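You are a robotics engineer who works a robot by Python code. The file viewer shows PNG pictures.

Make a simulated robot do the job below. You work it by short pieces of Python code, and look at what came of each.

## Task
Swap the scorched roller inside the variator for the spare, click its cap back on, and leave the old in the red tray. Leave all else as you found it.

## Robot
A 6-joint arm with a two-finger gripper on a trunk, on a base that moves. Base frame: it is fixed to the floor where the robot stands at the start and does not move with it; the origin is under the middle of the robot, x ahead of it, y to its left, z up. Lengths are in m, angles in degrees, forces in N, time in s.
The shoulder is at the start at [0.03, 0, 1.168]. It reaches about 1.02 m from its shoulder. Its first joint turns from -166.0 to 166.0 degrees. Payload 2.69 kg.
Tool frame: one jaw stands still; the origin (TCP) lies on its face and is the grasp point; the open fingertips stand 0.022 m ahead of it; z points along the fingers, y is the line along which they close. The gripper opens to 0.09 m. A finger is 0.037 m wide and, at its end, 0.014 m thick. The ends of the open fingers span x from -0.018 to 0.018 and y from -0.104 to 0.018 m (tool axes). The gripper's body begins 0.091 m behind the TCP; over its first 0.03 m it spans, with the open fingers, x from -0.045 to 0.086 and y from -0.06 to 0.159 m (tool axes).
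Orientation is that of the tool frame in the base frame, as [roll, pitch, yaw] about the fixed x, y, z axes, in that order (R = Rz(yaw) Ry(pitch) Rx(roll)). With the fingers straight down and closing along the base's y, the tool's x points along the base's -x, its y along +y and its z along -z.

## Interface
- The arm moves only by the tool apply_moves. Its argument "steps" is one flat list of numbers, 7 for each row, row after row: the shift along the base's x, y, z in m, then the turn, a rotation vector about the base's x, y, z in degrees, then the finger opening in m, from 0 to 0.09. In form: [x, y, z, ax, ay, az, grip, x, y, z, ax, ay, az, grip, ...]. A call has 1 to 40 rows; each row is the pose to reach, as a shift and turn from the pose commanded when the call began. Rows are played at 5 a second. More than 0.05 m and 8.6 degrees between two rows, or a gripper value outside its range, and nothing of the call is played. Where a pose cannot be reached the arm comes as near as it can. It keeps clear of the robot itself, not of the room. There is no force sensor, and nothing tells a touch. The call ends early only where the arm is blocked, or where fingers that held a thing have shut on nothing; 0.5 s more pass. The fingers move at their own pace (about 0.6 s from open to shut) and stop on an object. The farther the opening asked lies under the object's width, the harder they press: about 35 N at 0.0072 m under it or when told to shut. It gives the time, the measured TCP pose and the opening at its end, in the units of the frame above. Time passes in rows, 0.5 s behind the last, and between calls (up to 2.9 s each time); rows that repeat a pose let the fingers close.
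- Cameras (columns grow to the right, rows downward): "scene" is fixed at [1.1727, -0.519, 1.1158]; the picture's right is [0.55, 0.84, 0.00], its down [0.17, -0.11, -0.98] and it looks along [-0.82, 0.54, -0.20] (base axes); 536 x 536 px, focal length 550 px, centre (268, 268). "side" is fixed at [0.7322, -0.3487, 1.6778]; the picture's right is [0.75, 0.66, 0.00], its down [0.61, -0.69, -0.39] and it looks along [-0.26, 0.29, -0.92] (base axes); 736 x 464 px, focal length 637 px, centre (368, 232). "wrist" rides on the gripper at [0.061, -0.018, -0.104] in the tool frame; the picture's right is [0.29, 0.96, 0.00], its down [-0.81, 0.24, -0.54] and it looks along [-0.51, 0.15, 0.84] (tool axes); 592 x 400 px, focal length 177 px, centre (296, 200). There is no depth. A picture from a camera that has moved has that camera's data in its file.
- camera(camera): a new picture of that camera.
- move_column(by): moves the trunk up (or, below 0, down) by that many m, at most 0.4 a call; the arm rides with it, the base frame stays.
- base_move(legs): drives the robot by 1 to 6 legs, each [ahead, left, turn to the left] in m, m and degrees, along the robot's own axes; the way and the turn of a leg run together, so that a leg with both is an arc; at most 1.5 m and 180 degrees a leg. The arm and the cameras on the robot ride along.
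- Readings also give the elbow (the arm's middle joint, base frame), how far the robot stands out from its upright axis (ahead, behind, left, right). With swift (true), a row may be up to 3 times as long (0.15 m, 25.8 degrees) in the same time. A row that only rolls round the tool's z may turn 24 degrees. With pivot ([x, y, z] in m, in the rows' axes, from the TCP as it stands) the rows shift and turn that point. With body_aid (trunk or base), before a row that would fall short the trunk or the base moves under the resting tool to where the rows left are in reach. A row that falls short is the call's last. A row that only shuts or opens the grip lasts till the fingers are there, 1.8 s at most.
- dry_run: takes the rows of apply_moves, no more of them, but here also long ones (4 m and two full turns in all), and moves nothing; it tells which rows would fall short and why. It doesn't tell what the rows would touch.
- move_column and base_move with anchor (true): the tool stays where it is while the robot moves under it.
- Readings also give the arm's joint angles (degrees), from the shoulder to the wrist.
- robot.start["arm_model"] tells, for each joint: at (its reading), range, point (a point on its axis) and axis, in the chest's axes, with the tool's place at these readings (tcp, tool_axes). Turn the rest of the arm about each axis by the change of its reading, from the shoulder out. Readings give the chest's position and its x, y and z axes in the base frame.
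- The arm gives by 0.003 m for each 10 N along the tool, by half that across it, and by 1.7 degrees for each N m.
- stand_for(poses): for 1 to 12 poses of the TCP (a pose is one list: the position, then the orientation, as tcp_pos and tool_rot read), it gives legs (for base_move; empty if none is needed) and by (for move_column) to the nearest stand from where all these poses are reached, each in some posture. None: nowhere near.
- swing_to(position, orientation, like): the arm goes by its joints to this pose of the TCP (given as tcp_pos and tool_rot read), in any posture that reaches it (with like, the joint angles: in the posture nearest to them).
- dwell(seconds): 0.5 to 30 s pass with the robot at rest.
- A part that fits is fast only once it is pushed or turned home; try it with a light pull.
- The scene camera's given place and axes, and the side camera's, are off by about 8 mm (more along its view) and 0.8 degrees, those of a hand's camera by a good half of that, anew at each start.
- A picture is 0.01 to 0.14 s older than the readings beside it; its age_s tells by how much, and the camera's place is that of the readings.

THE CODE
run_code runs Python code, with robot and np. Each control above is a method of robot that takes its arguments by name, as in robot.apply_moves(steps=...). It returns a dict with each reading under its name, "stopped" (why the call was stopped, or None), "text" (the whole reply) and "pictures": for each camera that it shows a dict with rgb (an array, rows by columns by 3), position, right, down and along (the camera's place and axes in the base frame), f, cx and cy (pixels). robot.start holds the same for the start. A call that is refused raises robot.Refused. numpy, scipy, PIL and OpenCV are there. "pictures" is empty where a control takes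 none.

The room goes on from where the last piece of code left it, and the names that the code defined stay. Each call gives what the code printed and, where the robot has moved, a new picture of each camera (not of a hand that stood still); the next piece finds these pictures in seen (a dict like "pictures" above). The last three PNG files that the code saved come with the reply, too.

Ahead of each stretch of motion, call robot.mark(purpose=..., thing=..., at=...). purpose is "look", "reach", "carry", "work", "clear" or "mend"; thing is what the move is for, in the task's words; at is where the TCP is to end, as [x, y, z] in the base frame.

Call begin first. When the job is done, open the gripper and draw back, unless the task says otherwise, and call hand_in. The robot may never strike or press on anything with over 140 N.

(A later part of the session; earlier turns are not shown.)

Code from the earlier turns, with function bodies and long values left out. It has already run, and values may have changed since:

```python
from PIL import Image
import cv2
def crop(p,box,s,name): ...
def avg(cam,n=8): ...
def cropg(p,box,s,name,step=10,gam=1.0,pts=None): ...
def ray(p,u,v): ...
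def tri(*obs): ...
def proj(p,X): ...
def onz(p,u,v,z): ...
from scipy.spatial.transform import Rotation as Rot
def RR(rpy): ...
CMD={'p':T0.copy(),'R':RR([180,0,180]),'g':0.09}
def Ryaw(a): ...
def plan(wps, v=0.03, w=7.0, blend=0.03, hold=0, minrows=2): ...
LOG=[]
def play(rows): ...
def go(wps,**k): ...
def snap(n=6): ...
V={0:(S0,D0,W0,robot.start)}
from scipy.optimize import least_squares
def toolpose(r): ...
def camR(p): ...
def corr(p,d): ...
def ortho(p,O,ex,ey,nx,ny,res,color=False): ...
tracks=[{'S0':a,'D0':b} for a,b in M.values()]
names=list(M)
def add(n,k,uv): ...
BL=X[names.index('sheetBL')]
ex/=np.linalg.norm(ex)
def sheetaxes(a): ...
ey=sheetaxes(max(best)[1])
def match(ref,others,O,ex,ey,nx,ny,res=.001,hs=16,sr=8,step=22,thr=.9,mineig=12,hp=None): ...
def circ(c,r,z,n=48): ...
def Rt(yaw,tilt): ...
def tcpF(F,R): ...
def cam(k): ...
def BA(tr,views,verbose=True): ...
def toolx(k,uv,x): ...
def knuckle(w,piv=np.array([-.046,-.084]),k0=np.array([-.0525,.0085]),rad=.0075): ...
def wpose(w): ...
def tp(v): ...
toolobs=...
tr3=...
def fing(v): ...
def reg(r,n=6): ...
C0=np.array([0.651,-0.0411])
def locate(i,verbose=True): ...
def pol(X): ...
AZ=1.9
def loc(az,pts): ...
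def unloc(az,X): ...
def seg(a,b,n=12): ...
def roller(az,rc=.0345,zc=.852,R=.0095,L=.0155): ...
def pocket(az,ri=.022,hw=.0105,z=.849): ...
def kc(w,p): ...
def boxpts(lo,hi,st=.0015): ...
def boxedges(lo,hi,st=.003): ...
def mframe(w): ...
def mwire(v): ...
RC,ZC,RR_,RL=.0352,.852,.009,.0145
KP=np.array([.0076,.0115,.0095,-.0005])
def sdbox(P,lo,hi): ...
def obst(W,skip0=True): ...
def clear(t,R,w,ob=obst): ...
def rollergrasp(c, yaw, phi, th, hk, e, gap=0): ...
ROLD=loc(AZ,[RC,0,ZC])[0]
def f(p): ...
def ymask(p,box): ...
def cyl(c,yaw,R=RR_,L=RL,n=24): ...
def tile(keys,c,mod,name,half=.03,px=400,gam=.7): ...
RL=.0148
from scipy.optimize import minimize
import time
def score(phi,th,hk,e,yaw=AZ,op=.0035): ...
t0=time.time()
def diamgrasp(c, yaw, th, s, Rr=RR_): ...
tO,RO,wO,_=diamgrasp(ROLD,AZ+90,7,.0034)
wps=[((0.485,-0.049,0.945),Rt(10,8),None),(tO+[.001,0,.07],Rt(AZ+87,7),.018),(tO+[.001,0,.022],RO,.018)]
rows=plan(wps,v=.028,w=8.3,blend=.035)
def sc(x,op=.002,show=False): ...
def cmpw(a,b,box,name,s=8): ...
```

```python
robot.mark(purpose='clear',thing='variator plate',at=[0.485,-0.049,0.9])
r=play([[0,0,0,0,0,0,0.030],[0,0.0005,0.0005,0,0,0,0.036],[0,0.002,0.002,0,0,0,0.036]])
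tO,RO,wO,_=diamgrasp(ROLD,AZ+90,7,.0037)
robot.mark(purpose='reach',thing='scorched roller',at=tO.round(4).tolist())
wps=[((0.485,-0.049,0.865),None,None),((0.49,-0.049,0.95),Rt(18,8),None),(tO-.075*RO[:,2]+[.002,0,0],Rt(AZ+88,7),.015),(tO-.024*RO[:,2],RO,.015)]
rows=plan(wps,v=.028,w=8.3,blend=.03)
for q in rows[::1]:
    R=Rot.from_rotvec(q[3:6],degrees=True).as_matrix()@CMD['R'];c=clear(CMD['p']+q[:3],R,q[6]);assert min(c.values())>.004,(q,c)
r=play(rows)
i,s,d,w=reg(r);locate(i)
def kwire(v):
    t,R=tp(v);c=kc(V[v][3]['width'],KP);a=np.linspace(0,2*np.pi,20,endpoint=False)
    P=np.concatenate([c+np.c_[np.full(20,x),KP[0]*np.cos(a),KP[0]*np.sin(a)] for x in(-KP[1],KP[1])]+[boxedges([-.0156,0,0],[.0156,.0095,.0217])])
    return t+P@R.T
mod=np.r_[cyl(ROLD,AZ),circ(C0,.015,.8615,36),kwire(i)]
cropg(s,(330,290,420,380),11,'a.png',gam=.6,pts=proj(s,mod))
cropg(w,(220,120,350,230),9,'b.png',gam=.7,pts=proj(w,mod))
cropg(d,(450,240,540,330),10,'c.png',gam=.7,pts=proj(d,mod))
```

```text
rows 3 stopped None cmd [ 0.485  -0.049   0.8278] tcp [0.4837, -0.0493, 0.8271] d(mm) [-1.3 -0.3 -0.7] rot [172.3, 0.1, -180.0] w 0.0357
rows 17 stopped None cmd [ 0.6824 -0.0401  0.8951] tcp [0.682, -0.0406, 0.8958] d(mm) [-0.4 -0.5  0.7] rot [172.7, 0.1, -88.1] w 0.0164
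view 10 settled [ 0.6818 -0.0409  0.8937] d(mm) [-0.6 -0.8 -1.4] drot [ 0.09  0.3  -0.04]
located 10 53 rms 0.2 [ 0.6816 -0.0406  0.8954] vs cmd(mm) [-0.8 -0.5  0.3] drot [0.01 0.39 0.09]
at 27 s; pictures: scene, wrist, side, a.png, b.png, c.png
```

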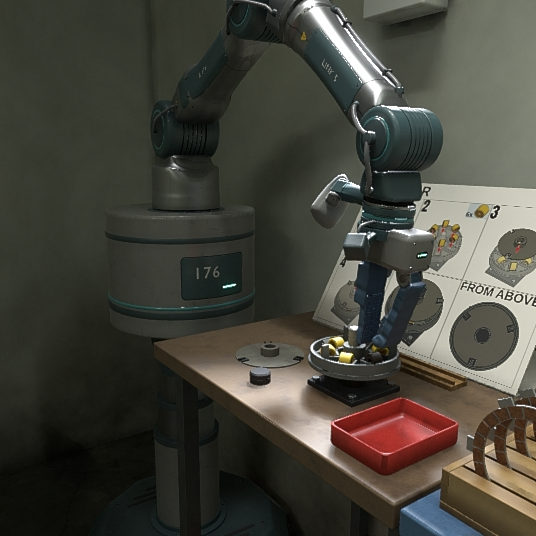

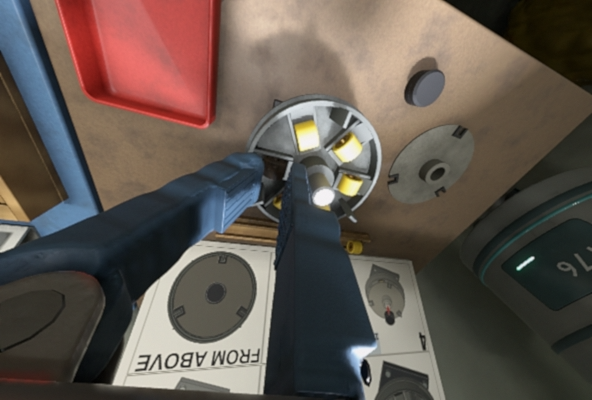

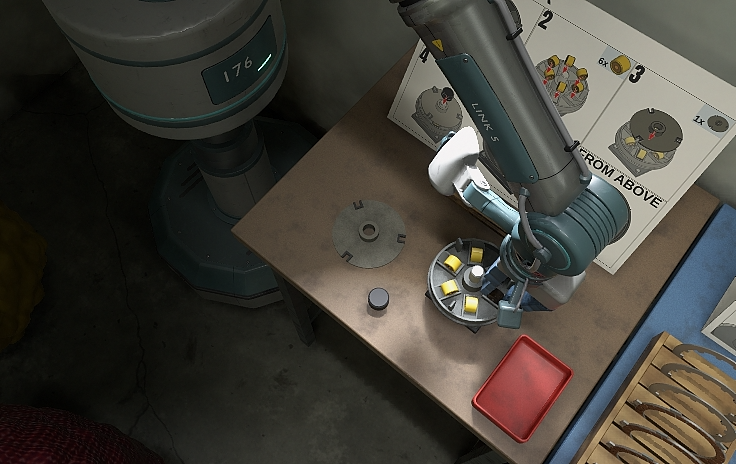

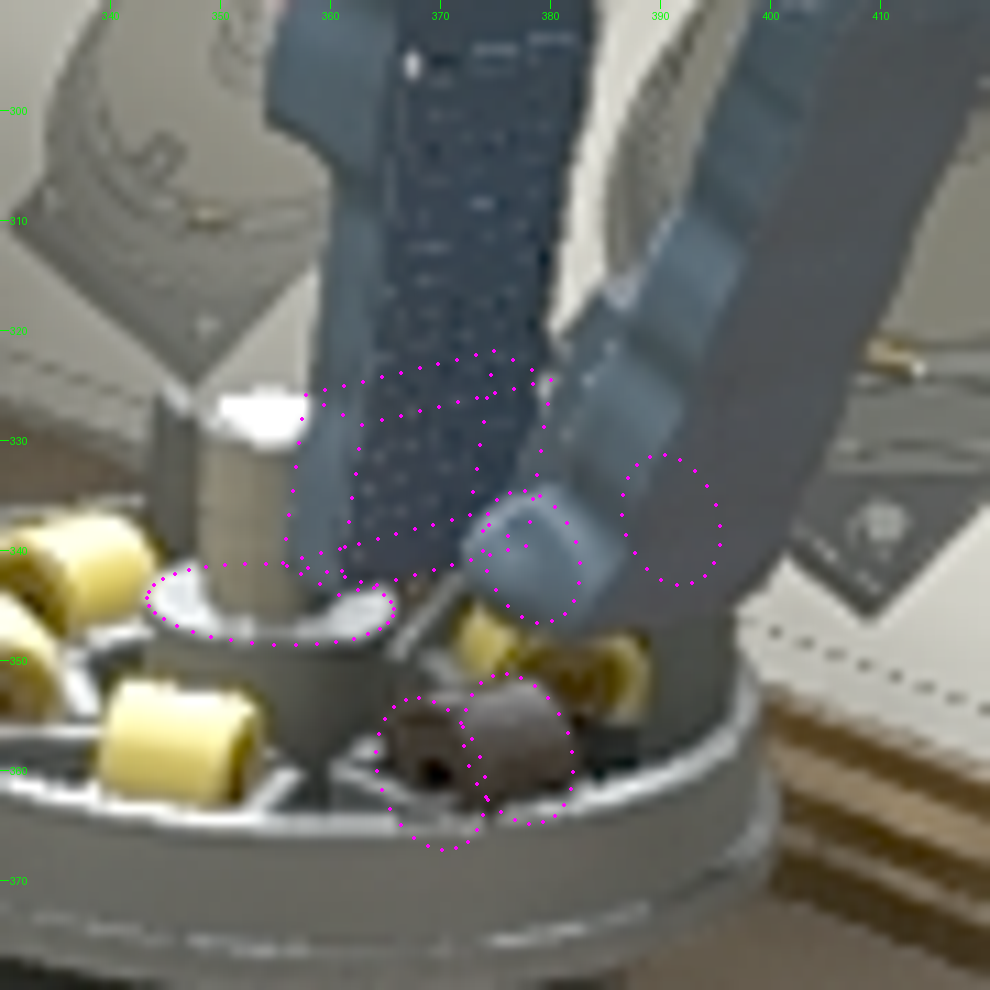

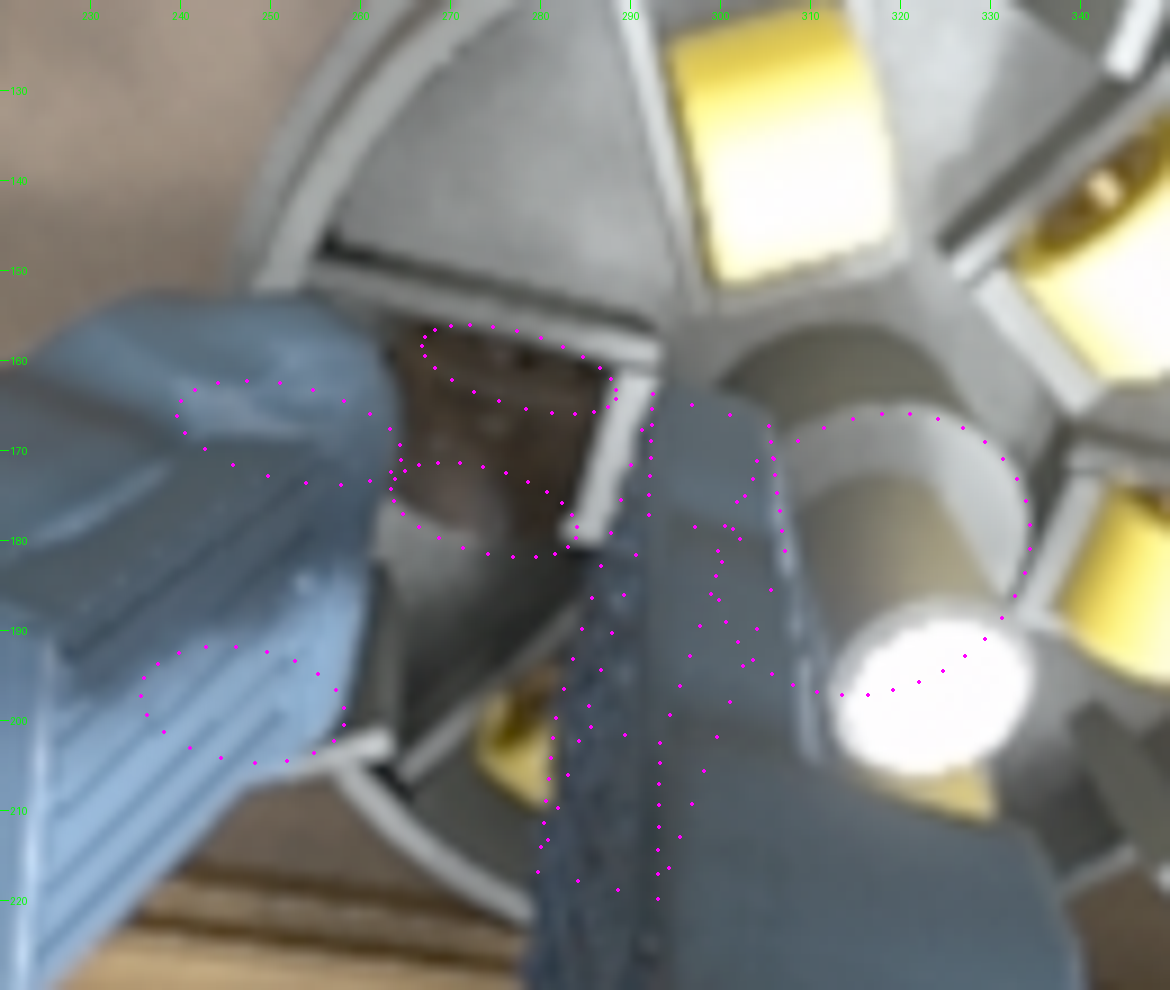

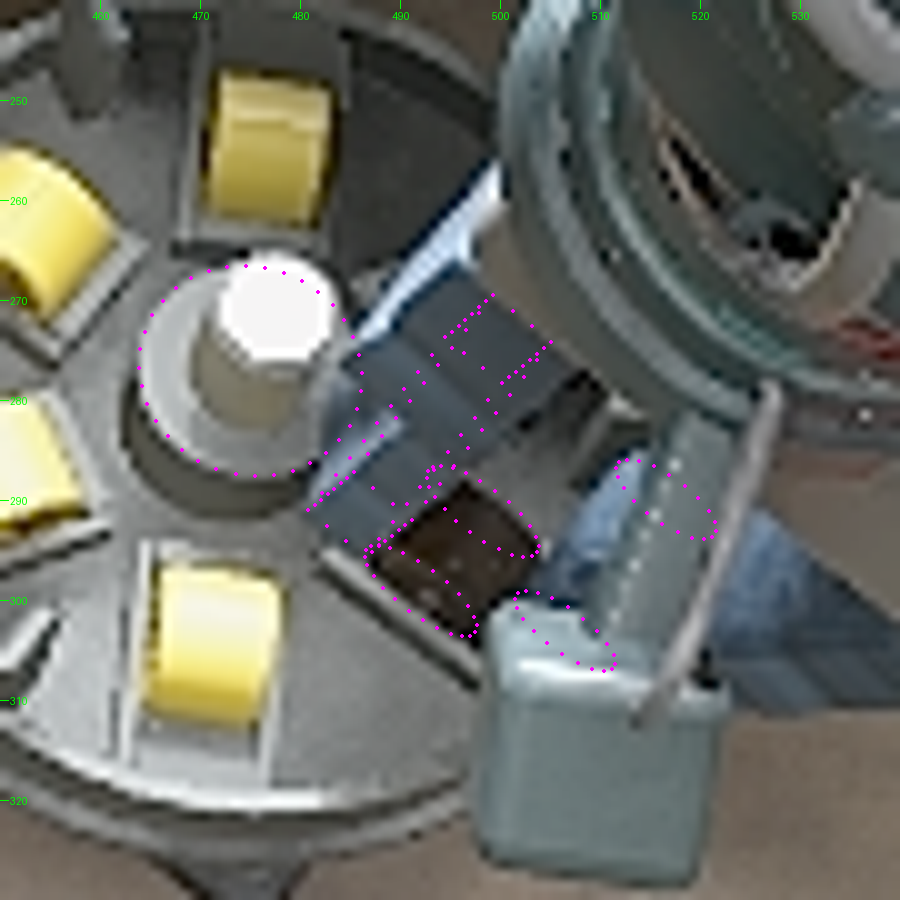

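```python
add('shaft','S9',(355,327.5));add('shaft','D9',(477.6,270.8));add('shaft','W10',(323.6,197));add('shaft','W6',(261.8,190.8))
add('pc','S9',(360.3,359.7));add('pc','D9',(482.2,295.6));add('pc','W10',(293.6,157.8))
add('ribL','W10',(351.2,112.5)) if False else None
toolobs+=[('S10',10,(1,0),(361.5,343.7)),('S10',10,(1,1),(356,341.5)),('D10',10,(1,1),(481,291)),('D10',10,(1,0),(487,295.5))]
tr2=match('D0',['S0','W0','W1','W2','W3','W4','W5','W6','W7','W8','W9','W10'],BL,ex,ey,420,295,mineig=4,step=18)
TR=tracks+tr2+tr3
X=BA(TR,list(range(11)))
for n,x in zip(names,X):print(n,x)
XS=X[len(tracks):len(tracks)+len(tr2)];cs=XS.mean(0);ns=np.linalg.svd(XS-cs)[2][2]
print(tp(10)[0],tp(7)[0],tp(3)[0])
w=cam('W10');w['rgb']=avg('wrist',20)['rgb']
cropg(w,(240,90,390,230),7.5,'a.png',gam=.8)
cropg(w,(250,140,310,195),18,'b.png',gam=.5)
```

```text
s [ -2.254    7.7468 -11.3928] [ 0.4187 -0.0971 -0.1956] 0.0001404356566299802
d [-2.6155 -1.0983  2.7013] [ 0.3725  0.0488 -0.0844] -0.00042559708132783335
w [ 6.5036 -0.3256  6.5889] [-0.3108  0.1595  0.3514] -0.0006495209784910657
finger [-0.6447 -0.2377 -0.4655 -0.0519] TE {0: [0.1, 0.3, 0.1, -0.1, -1.0, -0.2], 1: [-0.3, -0.2, -0.4, -0.0, 0.3, -0.0], 2: [0.0, 0.5, -1.0, -1.1, 0.7, -0.1], 3: [0.2, 0.4, 0.4, 0.6, 0.3, -0.2], 4: [0.3, -0.2, 0.5, 1.4, -2.2, 0.3], 5: [0.5, -0.7, -0.3, -0.4, -0.8, -2.1], 6: [-0.1, 0.1, 0.6, 1.2, 1.1, 0.4], 7: [-0.0, -0.0, -0.5, -1.3, 0.3, -0.2], 8: [-0.1, -0.5, 0.3, 0.3, -0.0, 0.3], 9: [-0.3, -0.0, -0.4, -1.3, 1.2, 0.2], 10: [-0.2, 0.3, 0.8, 0.6, 1.3, 1.2]}
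rms {'D0': (156, 0.12), 'D9': (2, 0.13), 'S0': (137, 0.1), 'S9': (2, 0.14), 'W0': (91, 0.24), 'W1': (50, 0.15), 'W10': (35, 0.12), 'W2': (39, 0.61), 'W3': (37, 0.1), 'W4': (47, 0.09), 'W5': (8, 0.24), 'W6': (32, 0.07), 'W7': (29, 0.08), 'W8': (48, 0.08), 'W9': (13, 0.17)}
tool [[-0.5, -1.6], [0.0, 0.3], [0.0, 0.1], [0.4, -0.4], [-0.7, 0.8], [-0.2, -1.0], [0.4, 0.3], [-1.5, 0.1], [-0.3, 0.3], [0.2, -0.6], [0.2, -0.0], [-0.0, -0.4], [0.3, 0.3], [0.4, -0.3], [0.1, 0.4], [0.2, -0.4], [0.3, 0.2], [0.5, -0.2], [-0.5, 0.7], [-0.2, -0.0], [-0.3, -0.2], [-0.4, 0.1]]
captop [ 0.6509 -0.0414  0.8937]
platec [ 0.6512 -0.041   0.8635]
basecorner_top [ 0.6961 -0.0838  0.8054]
basecorner2 [ 0.6078 -0.0868  0.8057]
ribR [ 0.6993 -0.0111  0.8707]
ribL [ 0.653  -0.0985  0.8705]
tablecorner [ 0.3245 -0.2015  0.7975]
sheetBL [0.3726 0.1019 0.804 ]
sheetBR [0.7933 0.1157 0.8046]
rail_end [0.7324 0.094  0.8093]
rib3 [ 0.6007 -0.0145  0.8712]
shaft [ 0.651  -0.0413  0.8857]
pc [ 0.6737 -0.0513  0.8494]
[ 0.6816 -0.0406  0.8946] [ 0.6516 -0.0276  0.8882] [ 0.6511 -0.0278  0.9008]
at 27 s; pictures: a.png, b.png
```

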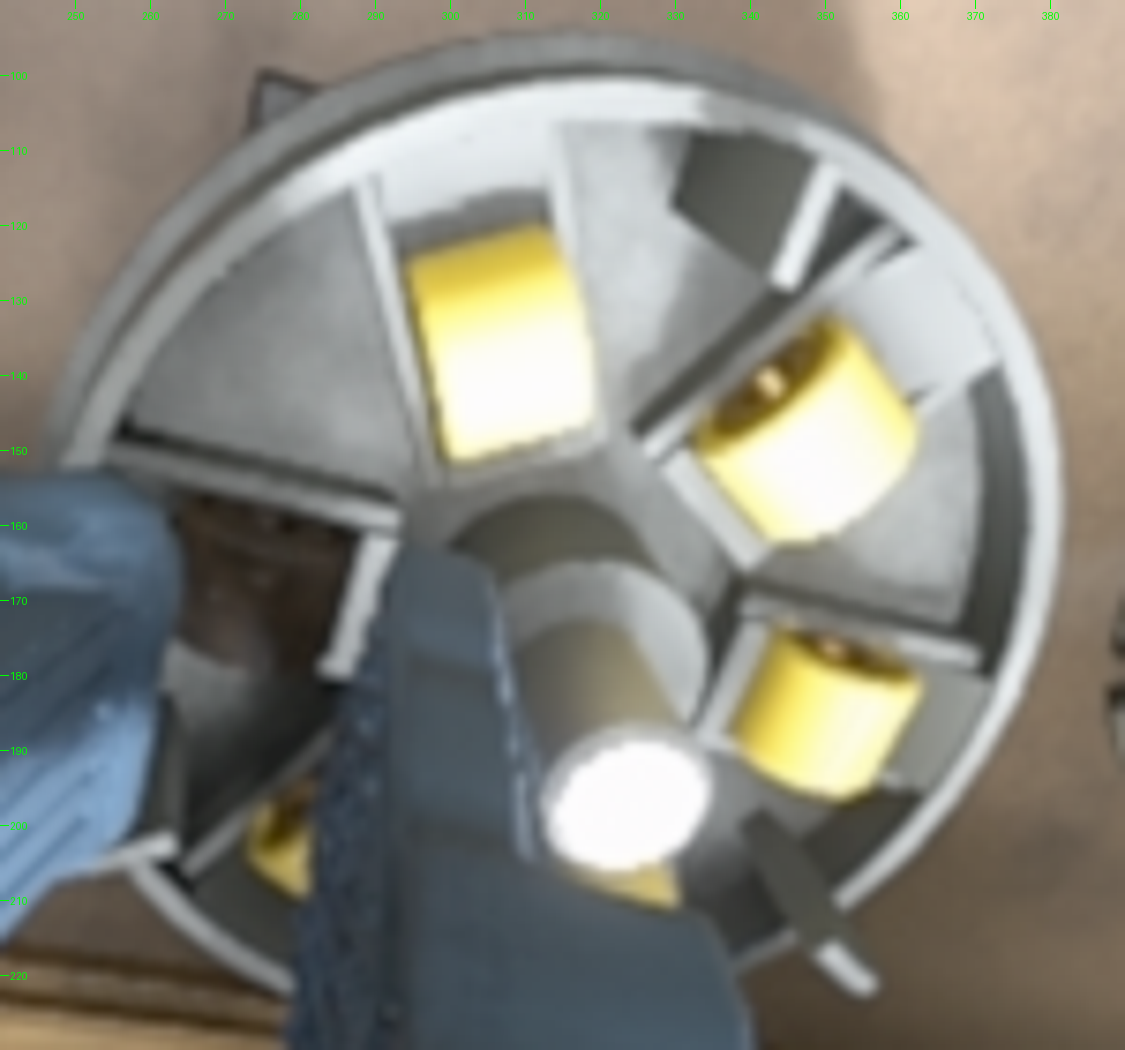

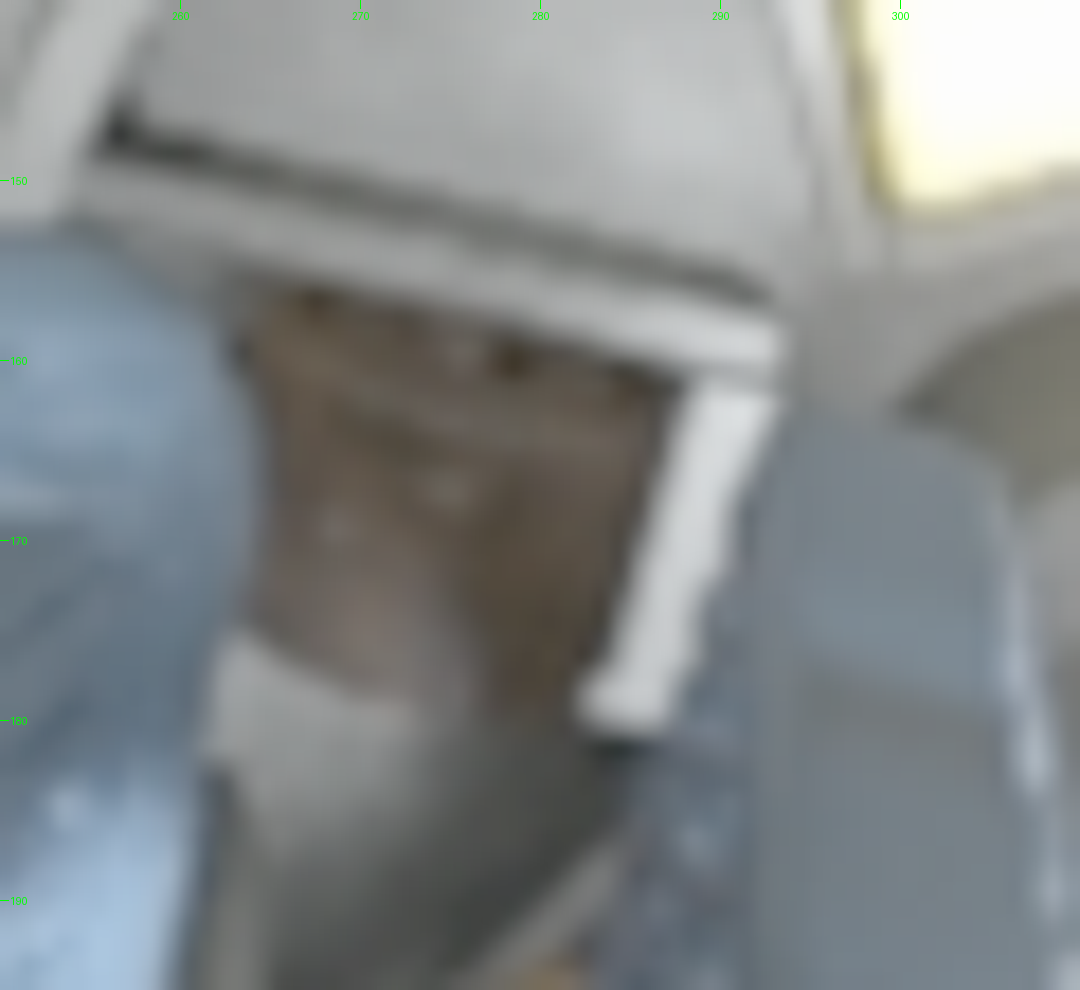

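```python
from scipy.spatial import ConvexHull
C0=np.array([0.6511,-0.0413])
def cylR(c,Rm,R,L,n=90,ch=.0005):
    t=np.linspace(0,2*np.pi,n,endpoint=False)
    P=np.concatenate([np.c_[r*np.cos(t),np.full(n,l),r*np.sin(t)] for r,l in((R,L/2-ch),(R-ch,L/2),(R,-L/2+ch),(R-ch,-L/2))])
    return np.array(c)+P@Rm.T
def silres(P,sil):
    o=[]
    for k,pts in sil.items():
        E=ConvexHull(proj(cam(k),P)).equations;o+=list((np.array(pts)@E[:,:2].T+E[:,2]).max(1))
    return np.array(o)
Rz=lambda a:Rot.from_euler('z',a,degrees=True).as_matrix()
silo={'S9':[(365,358),(366,354.8),(369,353),(374,352.3),(378,351.9),(380.5,353.7),(382.2,357),(382.4,360)],
'D9':[(486.6,295),(489.5,291),(492.3,287.5),(496,287.7),(500,290.3),(503.5,294),(503.5,297),(500.7,300.7),(498,303.8)],
'W10':[(286.6,164),(285,170),(283.4,175),(263.5,175),(267,177.3),(271,178.9)]}
s_=least_squares(lambda p:silres(cylR(p[:3],Rz(AZ),p[3],p[4]),silo),[*ROLD,RR_,RL],x_scale=.001);print(unloc(AZ,s_.x[:3]),s_.x[3:],s_.fun.round(1));OLD=s_.x
sily={'S9':[(338.7,360),(339.3,354.5),(343,351.9),(350,352.8),(353.3,355),(353.7,360)],
'D9':[(465.7,296.5),(471,296.3),(477.5,297.5),(478,302),(477,308),(475.5,312),(470,312),(464.3,310),(464.3,303)],
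'W10':[(294.5,126),(302,122.3),(311,120),(316,130),(319,141),(319,146.5),(310,149.3),(301,151.3),(297,141)]}
s_=least_squares(lambda p:silres(cylR(p[:3],Rz(AZ-60),p[3],p[4]),sily),[*loc(AZ-60,[RC,0,ZC])[0],RR_,RL],x_scale=.001);print(unloc(AZ-60,s_.x[:3]),s_.x[3:],s_.fun.round(1))
for uv in[(293.5,157.8),(293,161),(288,161.5),(283.8,176.5),(287,180.8),(282.2,180.3),(282.5,177.5),(255,148.7),(254.5,152)]:print(uv,unloc(AZ,onz(cam('W10'),*uv,.8494)))
```

```text
[ 0.0363 -0.0002  0.8517] [0.0094 0.014 ] [-0.1  0.1  0.3 -0.4  0.2  0.4  0.3 -0.   0.5  0.6  0.6  0.  -0.2 -0.2 -0.1 -0.  -0.1 -0.4 -0.3 -0.4  0.  -0.1 -0.1]
[ 0.0356 -0.0001  0.8512] [0.0104 0.0145] [ 0.1  0.8  0.   0.2 -0.3 -0.2  0.6  0.2  0.3  0.4  0.2 -0.2 -0.1 -0.   0.6 -0.2  0.2 -0.1 -1.1 -0.1  0.2 -0.3 -0.2  0.4]
(293.5, 157.8) [ 0.0224 -0.011   0.8494]
(293, 161) [ 0.022  -0.0082  0.8494]
(288, 161.5) [ 0.026  -0.0068  0.8494]
(283.8, 176.5) [0.0259 0.0077 0.8494]
(287, 180.8) [0.022  0.0112 0.8494]
(282.2, 180.3) [0.0264 0.0117 0.8494]
(282.5, 177.5) [0.0268 0.0089 0.8494]
(255, 148.7) [ 0.0542 -0.0109  0.8494]
(254.5, 152) [ 0.0541 -0.0082  0.8494]
at 27 s; pictures: none, as the robot has not moved
```

```python
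ROLD=loc(AZ,[.0362,0,.8517])[0]
tO,RO,wO,al=diamgrasp(ROLD,AZ+90,7.6,.0036,.0092);print(wO,al,{k:round(v*1e3,1) for k,v in clear(tO,RO,.0134).items() if v<.003})
off=tp(10)[0]-CMD['p'];print(off)
r=go([(tO-off-.006*RO[:,2]-[.0003,0,0],RO,.012),(tO-off,RO,.012)],v=.008,blend=.002)
i,s,d,w=reg(r);t=locate(i);print('err',(t-tO)*1e3)
mod=np.r_[cyl(ROLD,AZ),kwire(i)]
cropg(s,(335,310,410,380),13,'a.png',gam=.6,pts=proj(s,mod))
cropg(w,(230,130,340,220),10,'b.png',gam=.6,pts=proj(cam(f'W{i}'),mod))
cropg(d,(460,260,520,320),14,'c.png',gam=.7,pts=proj(d,mod))
```

```text
0.0127 46.35077626628962 {'fix-boss': 1.7, 'fix-wall': -0.2, 'fix-nb': 2.8, 'mov-rim': 1.4, 'mov-ramp': 2.7, 'kn-rim': 0.4, 'kn-ramp': 1.1}
[-0.0008 -0.0006 -0.0005]
rows 5 stopped None cmd [ 0.6814 -0.0398  0.8717] tcp [0.6847, -0.0409, 0.8793] d(mm) [ 3.3 -1.1  7.6] rot [172.2, 0.0, -88.0] w 0.0136
view 11 settled [ 0.6839 -0.0407  0.8792] d(mm) [ 2.6 -0.9  7.5] drot [ 0.02 -0.05  0.12]
located 11 39 rms 0.19 [ 0.6836 -0.0412  0.8793] vs cmd(mm) [ 2.3 -1.4  7.6] drot [-0.04  0.09  0.14]
err [ 3.0148 -0.843   8.1582]
at 29 s; pictures: scene, wrist, side, a.png, b.png, c.png
```

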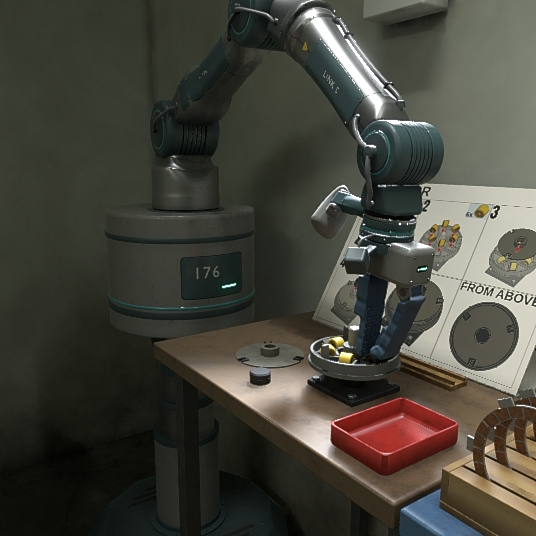

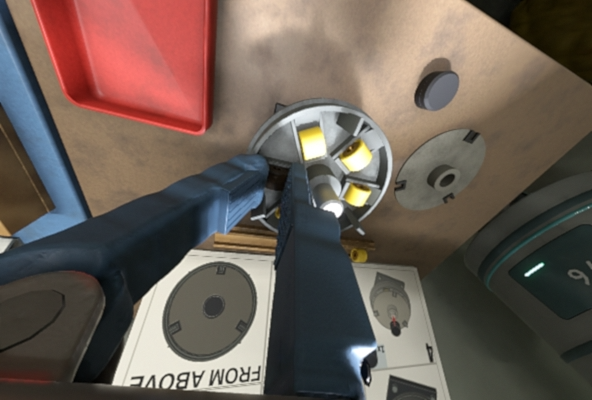

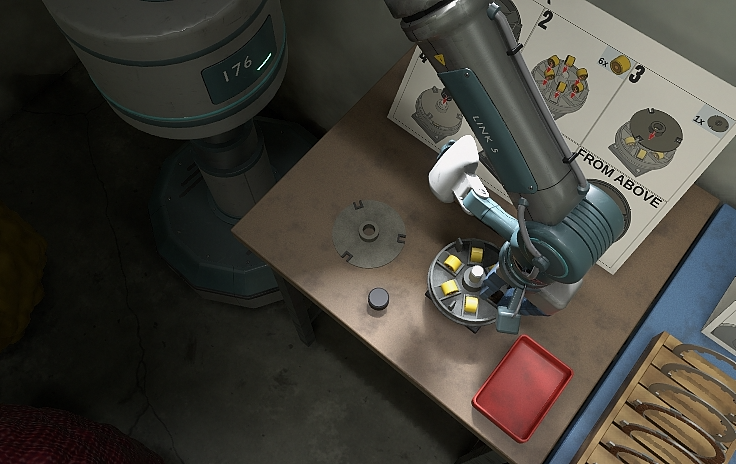

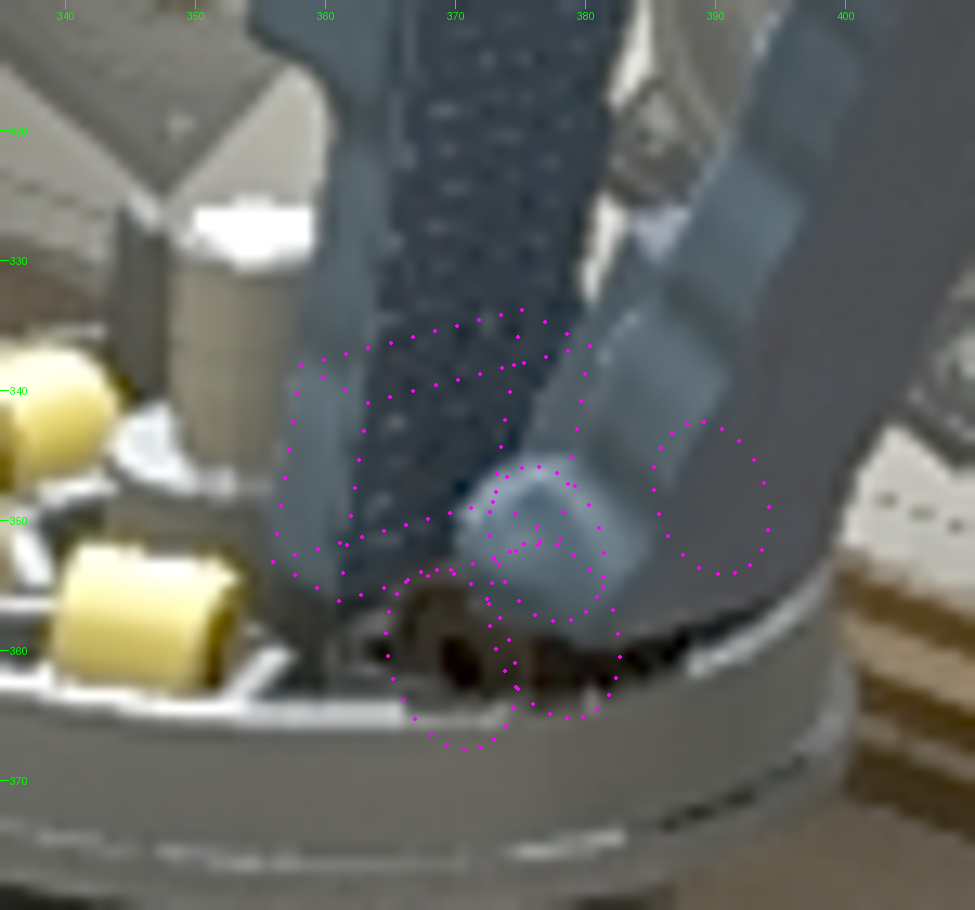

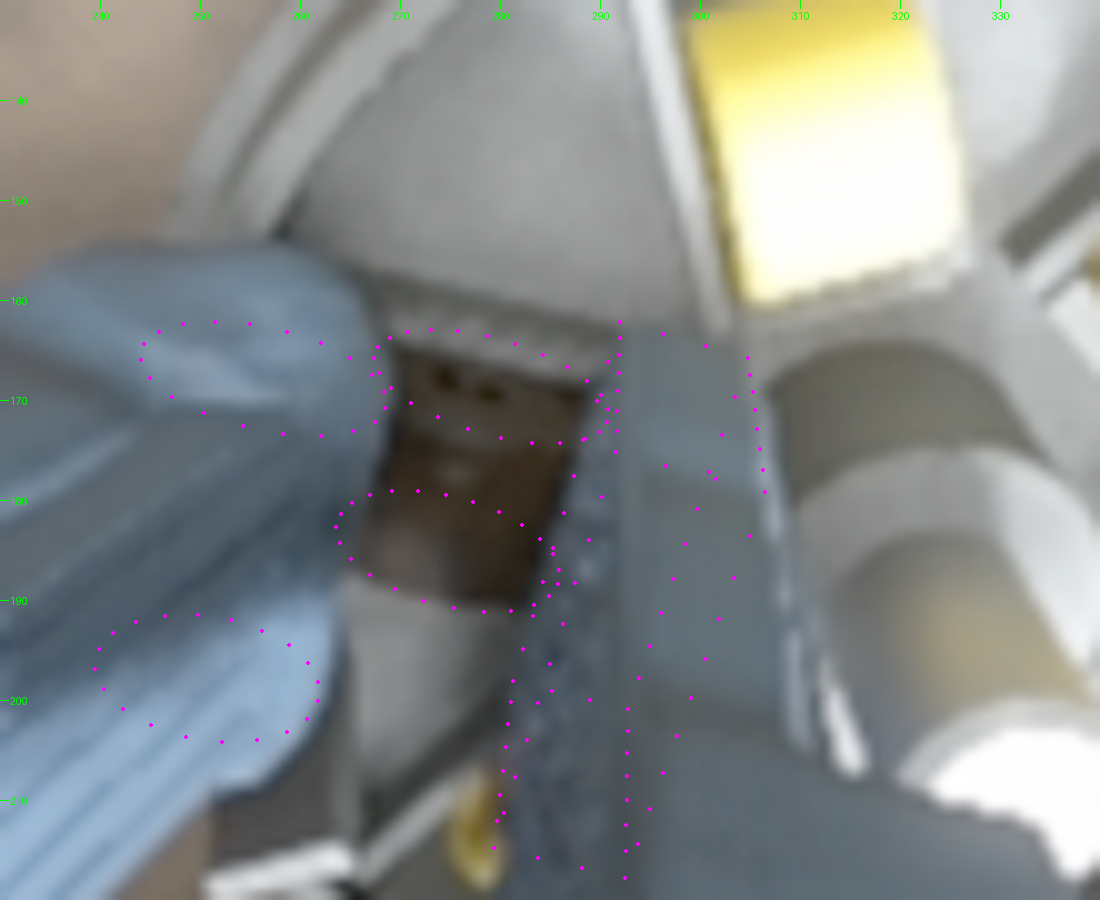

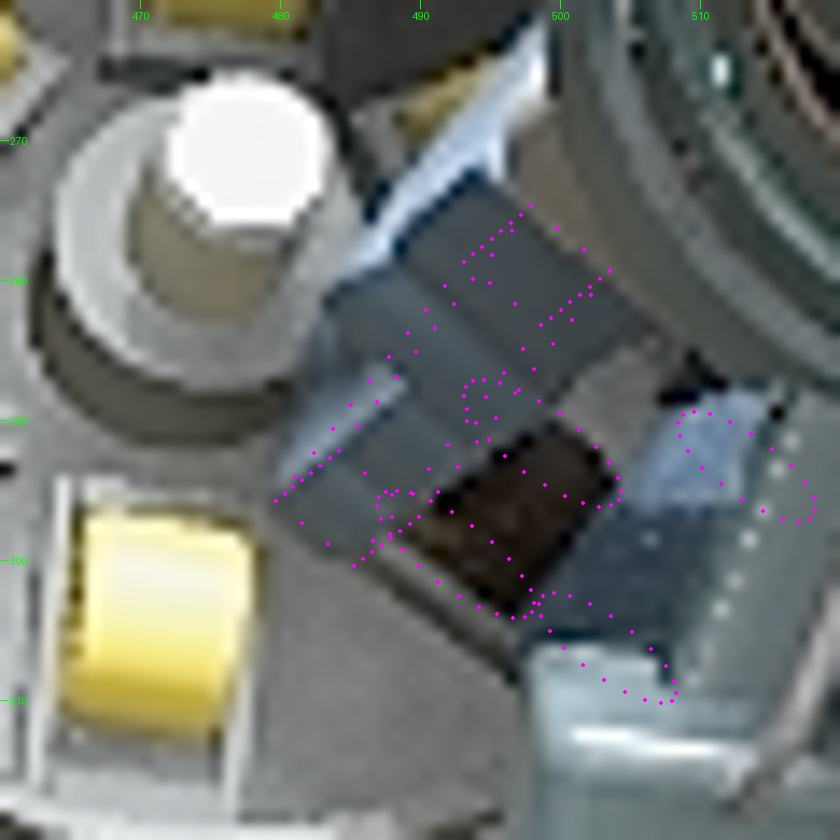

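```python
for c_,q in LOG[-2:]:print(q['chest position'],q['chest axes'][2],q['joint angles'],q['trunk travel left (down, up)'])
robot.mark(purpose='mend',thing='scorched roller',at=tO.round(4).tolist())
r=play([[0,0,.006,0,0,0,.012],[0.0005,0,.011,0,0,0,.012]])
q=r;print(q['chest position'],q['chest axes'][2],q['joint angles'],q['trunk travel left (down, up)'])
i,s,d,w=reg(r);t=locate(i);print('err',(t-tO)*1e3);t,R=tp(i);print('F',unloc(AZ,t+.0215*R[:,2]))
mod=np.r_[cyl(ROLD,AZ),kwire(i)]
cropg(s,(335,310,410,380),10,'a.png',gam=.6,pts=proj(s,mod))
cropg(w,(230,130,340,220),8,'b.png',gam=.6,pts=proj(cam(f'W{i}'),mod))
```

```text
[0.0053, -0.0001, 1.1679] [0.0041, -0.0002, 1.0] [3.3, 58.6, 0.0, 71.5, -0.7, 56.9, -94.8] [-0.237, 0.303]
[0.004, 0.0002, 1.1676] [0.0033, -0.0001, 1.0] [3.3, 60.7, 0.0, 70.0, -0.9, 56.8, -94.7] [-0.237, 0.303]
rows 2 stopped None cmd [ 0.6819 -0.0398  0.8827] tcp [0.681, -0.0404, 0.8839] d(mm) [-0.9 -0.6  1.2] rot [172.1, 0.0, -88.1] w 0.0136
[0.0042, 0.0005, 1.1669] [0.004, -0.0002, 1.0] [3.2, 59.9, 0.0, 71.0, -0.9, 56.7, -94.6] [-0.237, 0.303]
view 12 settled [ 0.6817 -0.0399  0.8825] d(mm) [-0.2 -0.1 -0.2] drot [-0.11  0.31  0.13]
located 12 42 rms 0.17 [ 0.6803 -0.0404  0.883 ] vs cmd(mm) [-1.6 -0.6  0.3] drot [-0.18  0.35  0.07]
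err [-0.3314 -0.0597 11.7996]
F [ 0.0262 -0.0001  0.8617]
at 30 s; pictures: scene, wrist, side, a.png, b.png
```

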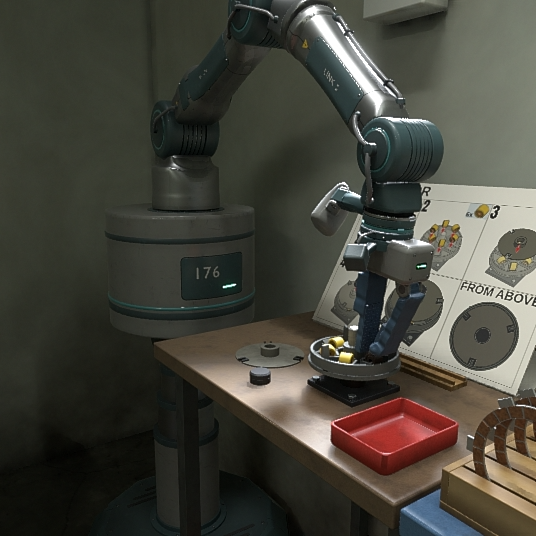

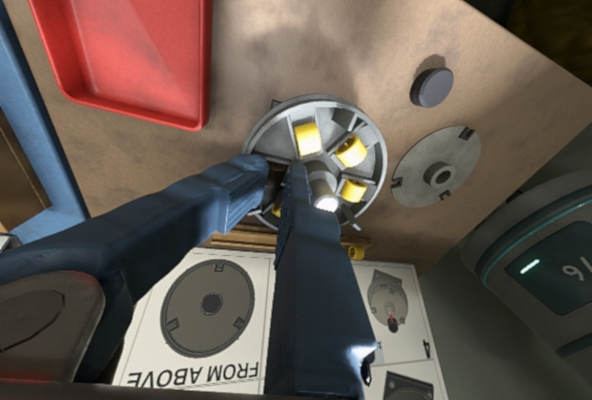

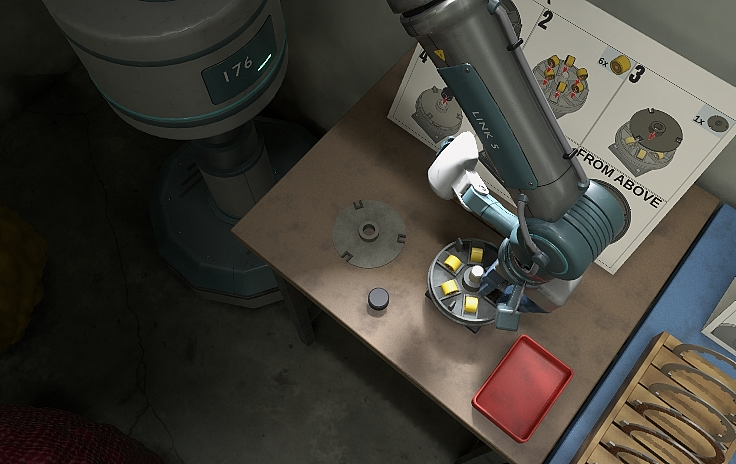

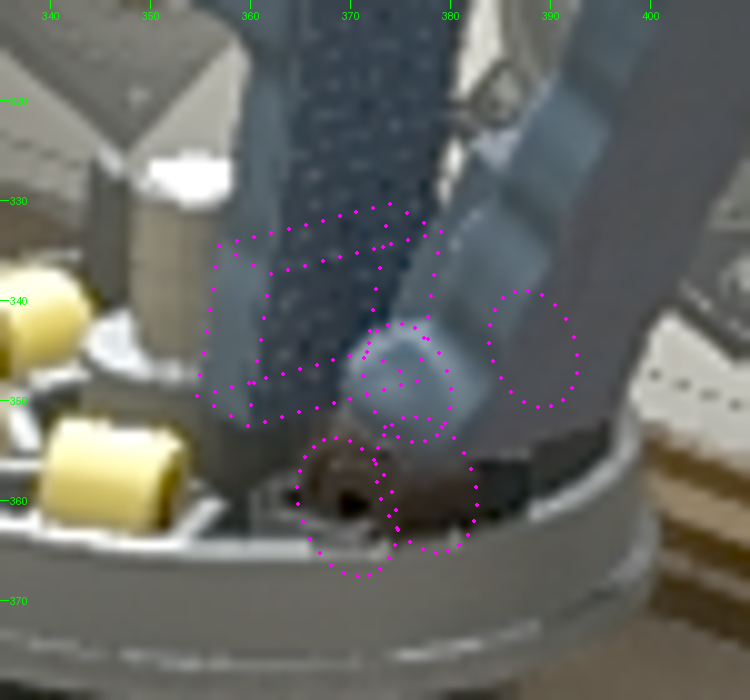

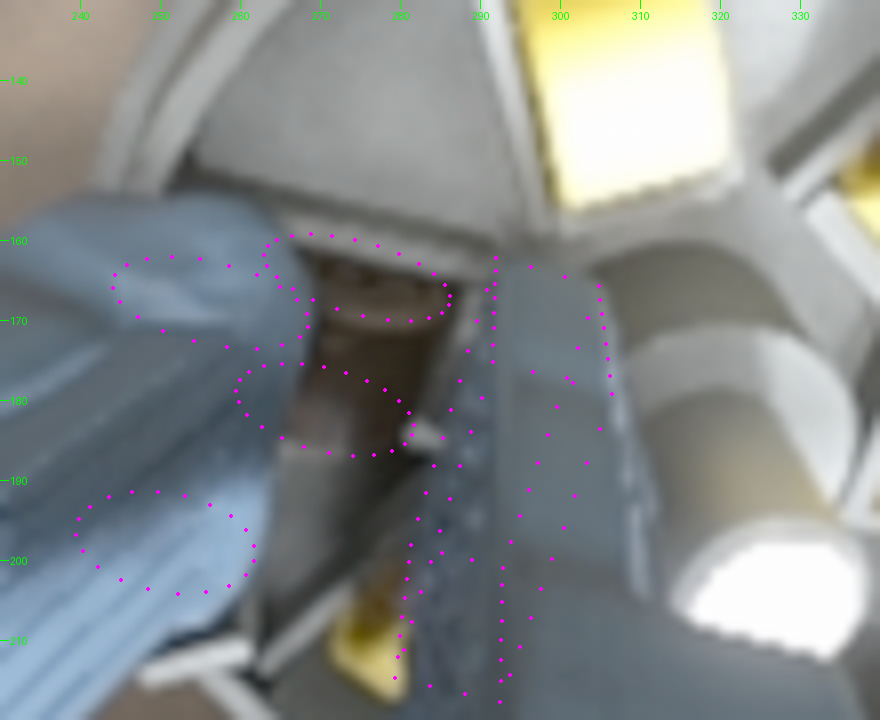

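```python
robot.mark(purpose='reach',thing='scorched roller',at=tO.round(4).tolist())
r=play([[0,0,-z,0,0,0,.012] for z in(.002,.004,.0065)])
i,s,d,w=reg(r);t=locate(i);print('err',(t-tO)*1e3);t,R=tp(i);F=unloc(AZ,t+.0215*R[:,2]);print('F',F)
if t[2]-CMD['p'][2]<.001 and F[0]<.0275:
    dz=t[2]-tO[2]
    r=play([[0,0,-z,0,0,0,.012] for z in np.linspace(0,dz,4)[1:]])
    i,s,d,w=reg(r);t=locate(i);print('err',(t-tO)*1e3);t,R=tp(i);F=unloc(AZ,t+.0215*R[:,2]);print('F',F)
mod=np.r_[cyl(ROLD,AZ),kwire(i)]
cropg(s,(335,310,410,380),10,'a.png',gam=.6,pts=proj(s,mod))
cropg(w,(230,130,340,220),8,'b.png',gam=.6,pts=proj(cam(f'W{i}'),mod))
```

```text
rows 3 stopped None cmd [ 0.6819 -0.0398  0.8762] tcp [0.6827, -0.0403, 0.8818] d(mm) [ 0.8 -0.5  5.6] rot [172.1, -0.1, -88.1] w 0.0136
view 13 settled [ 0.6841 -0.0391  0.8811] d(mm) [2.3 0.6 4.9] drot [-0.08  0.17  0.13]
located 13 41 rms 0.2 [ 0.6829 -0.0401  0.8809] vs cmd(mm) [ 1.  -0.3  4.7] drot [-0.2   0.33  0.1 ]
err [2.2926 0.2473 9.75  ]
F [0.0288 0.0001 0.8596]
at 30 s; pictures: scene, wrist, side, a.png, b.png
```

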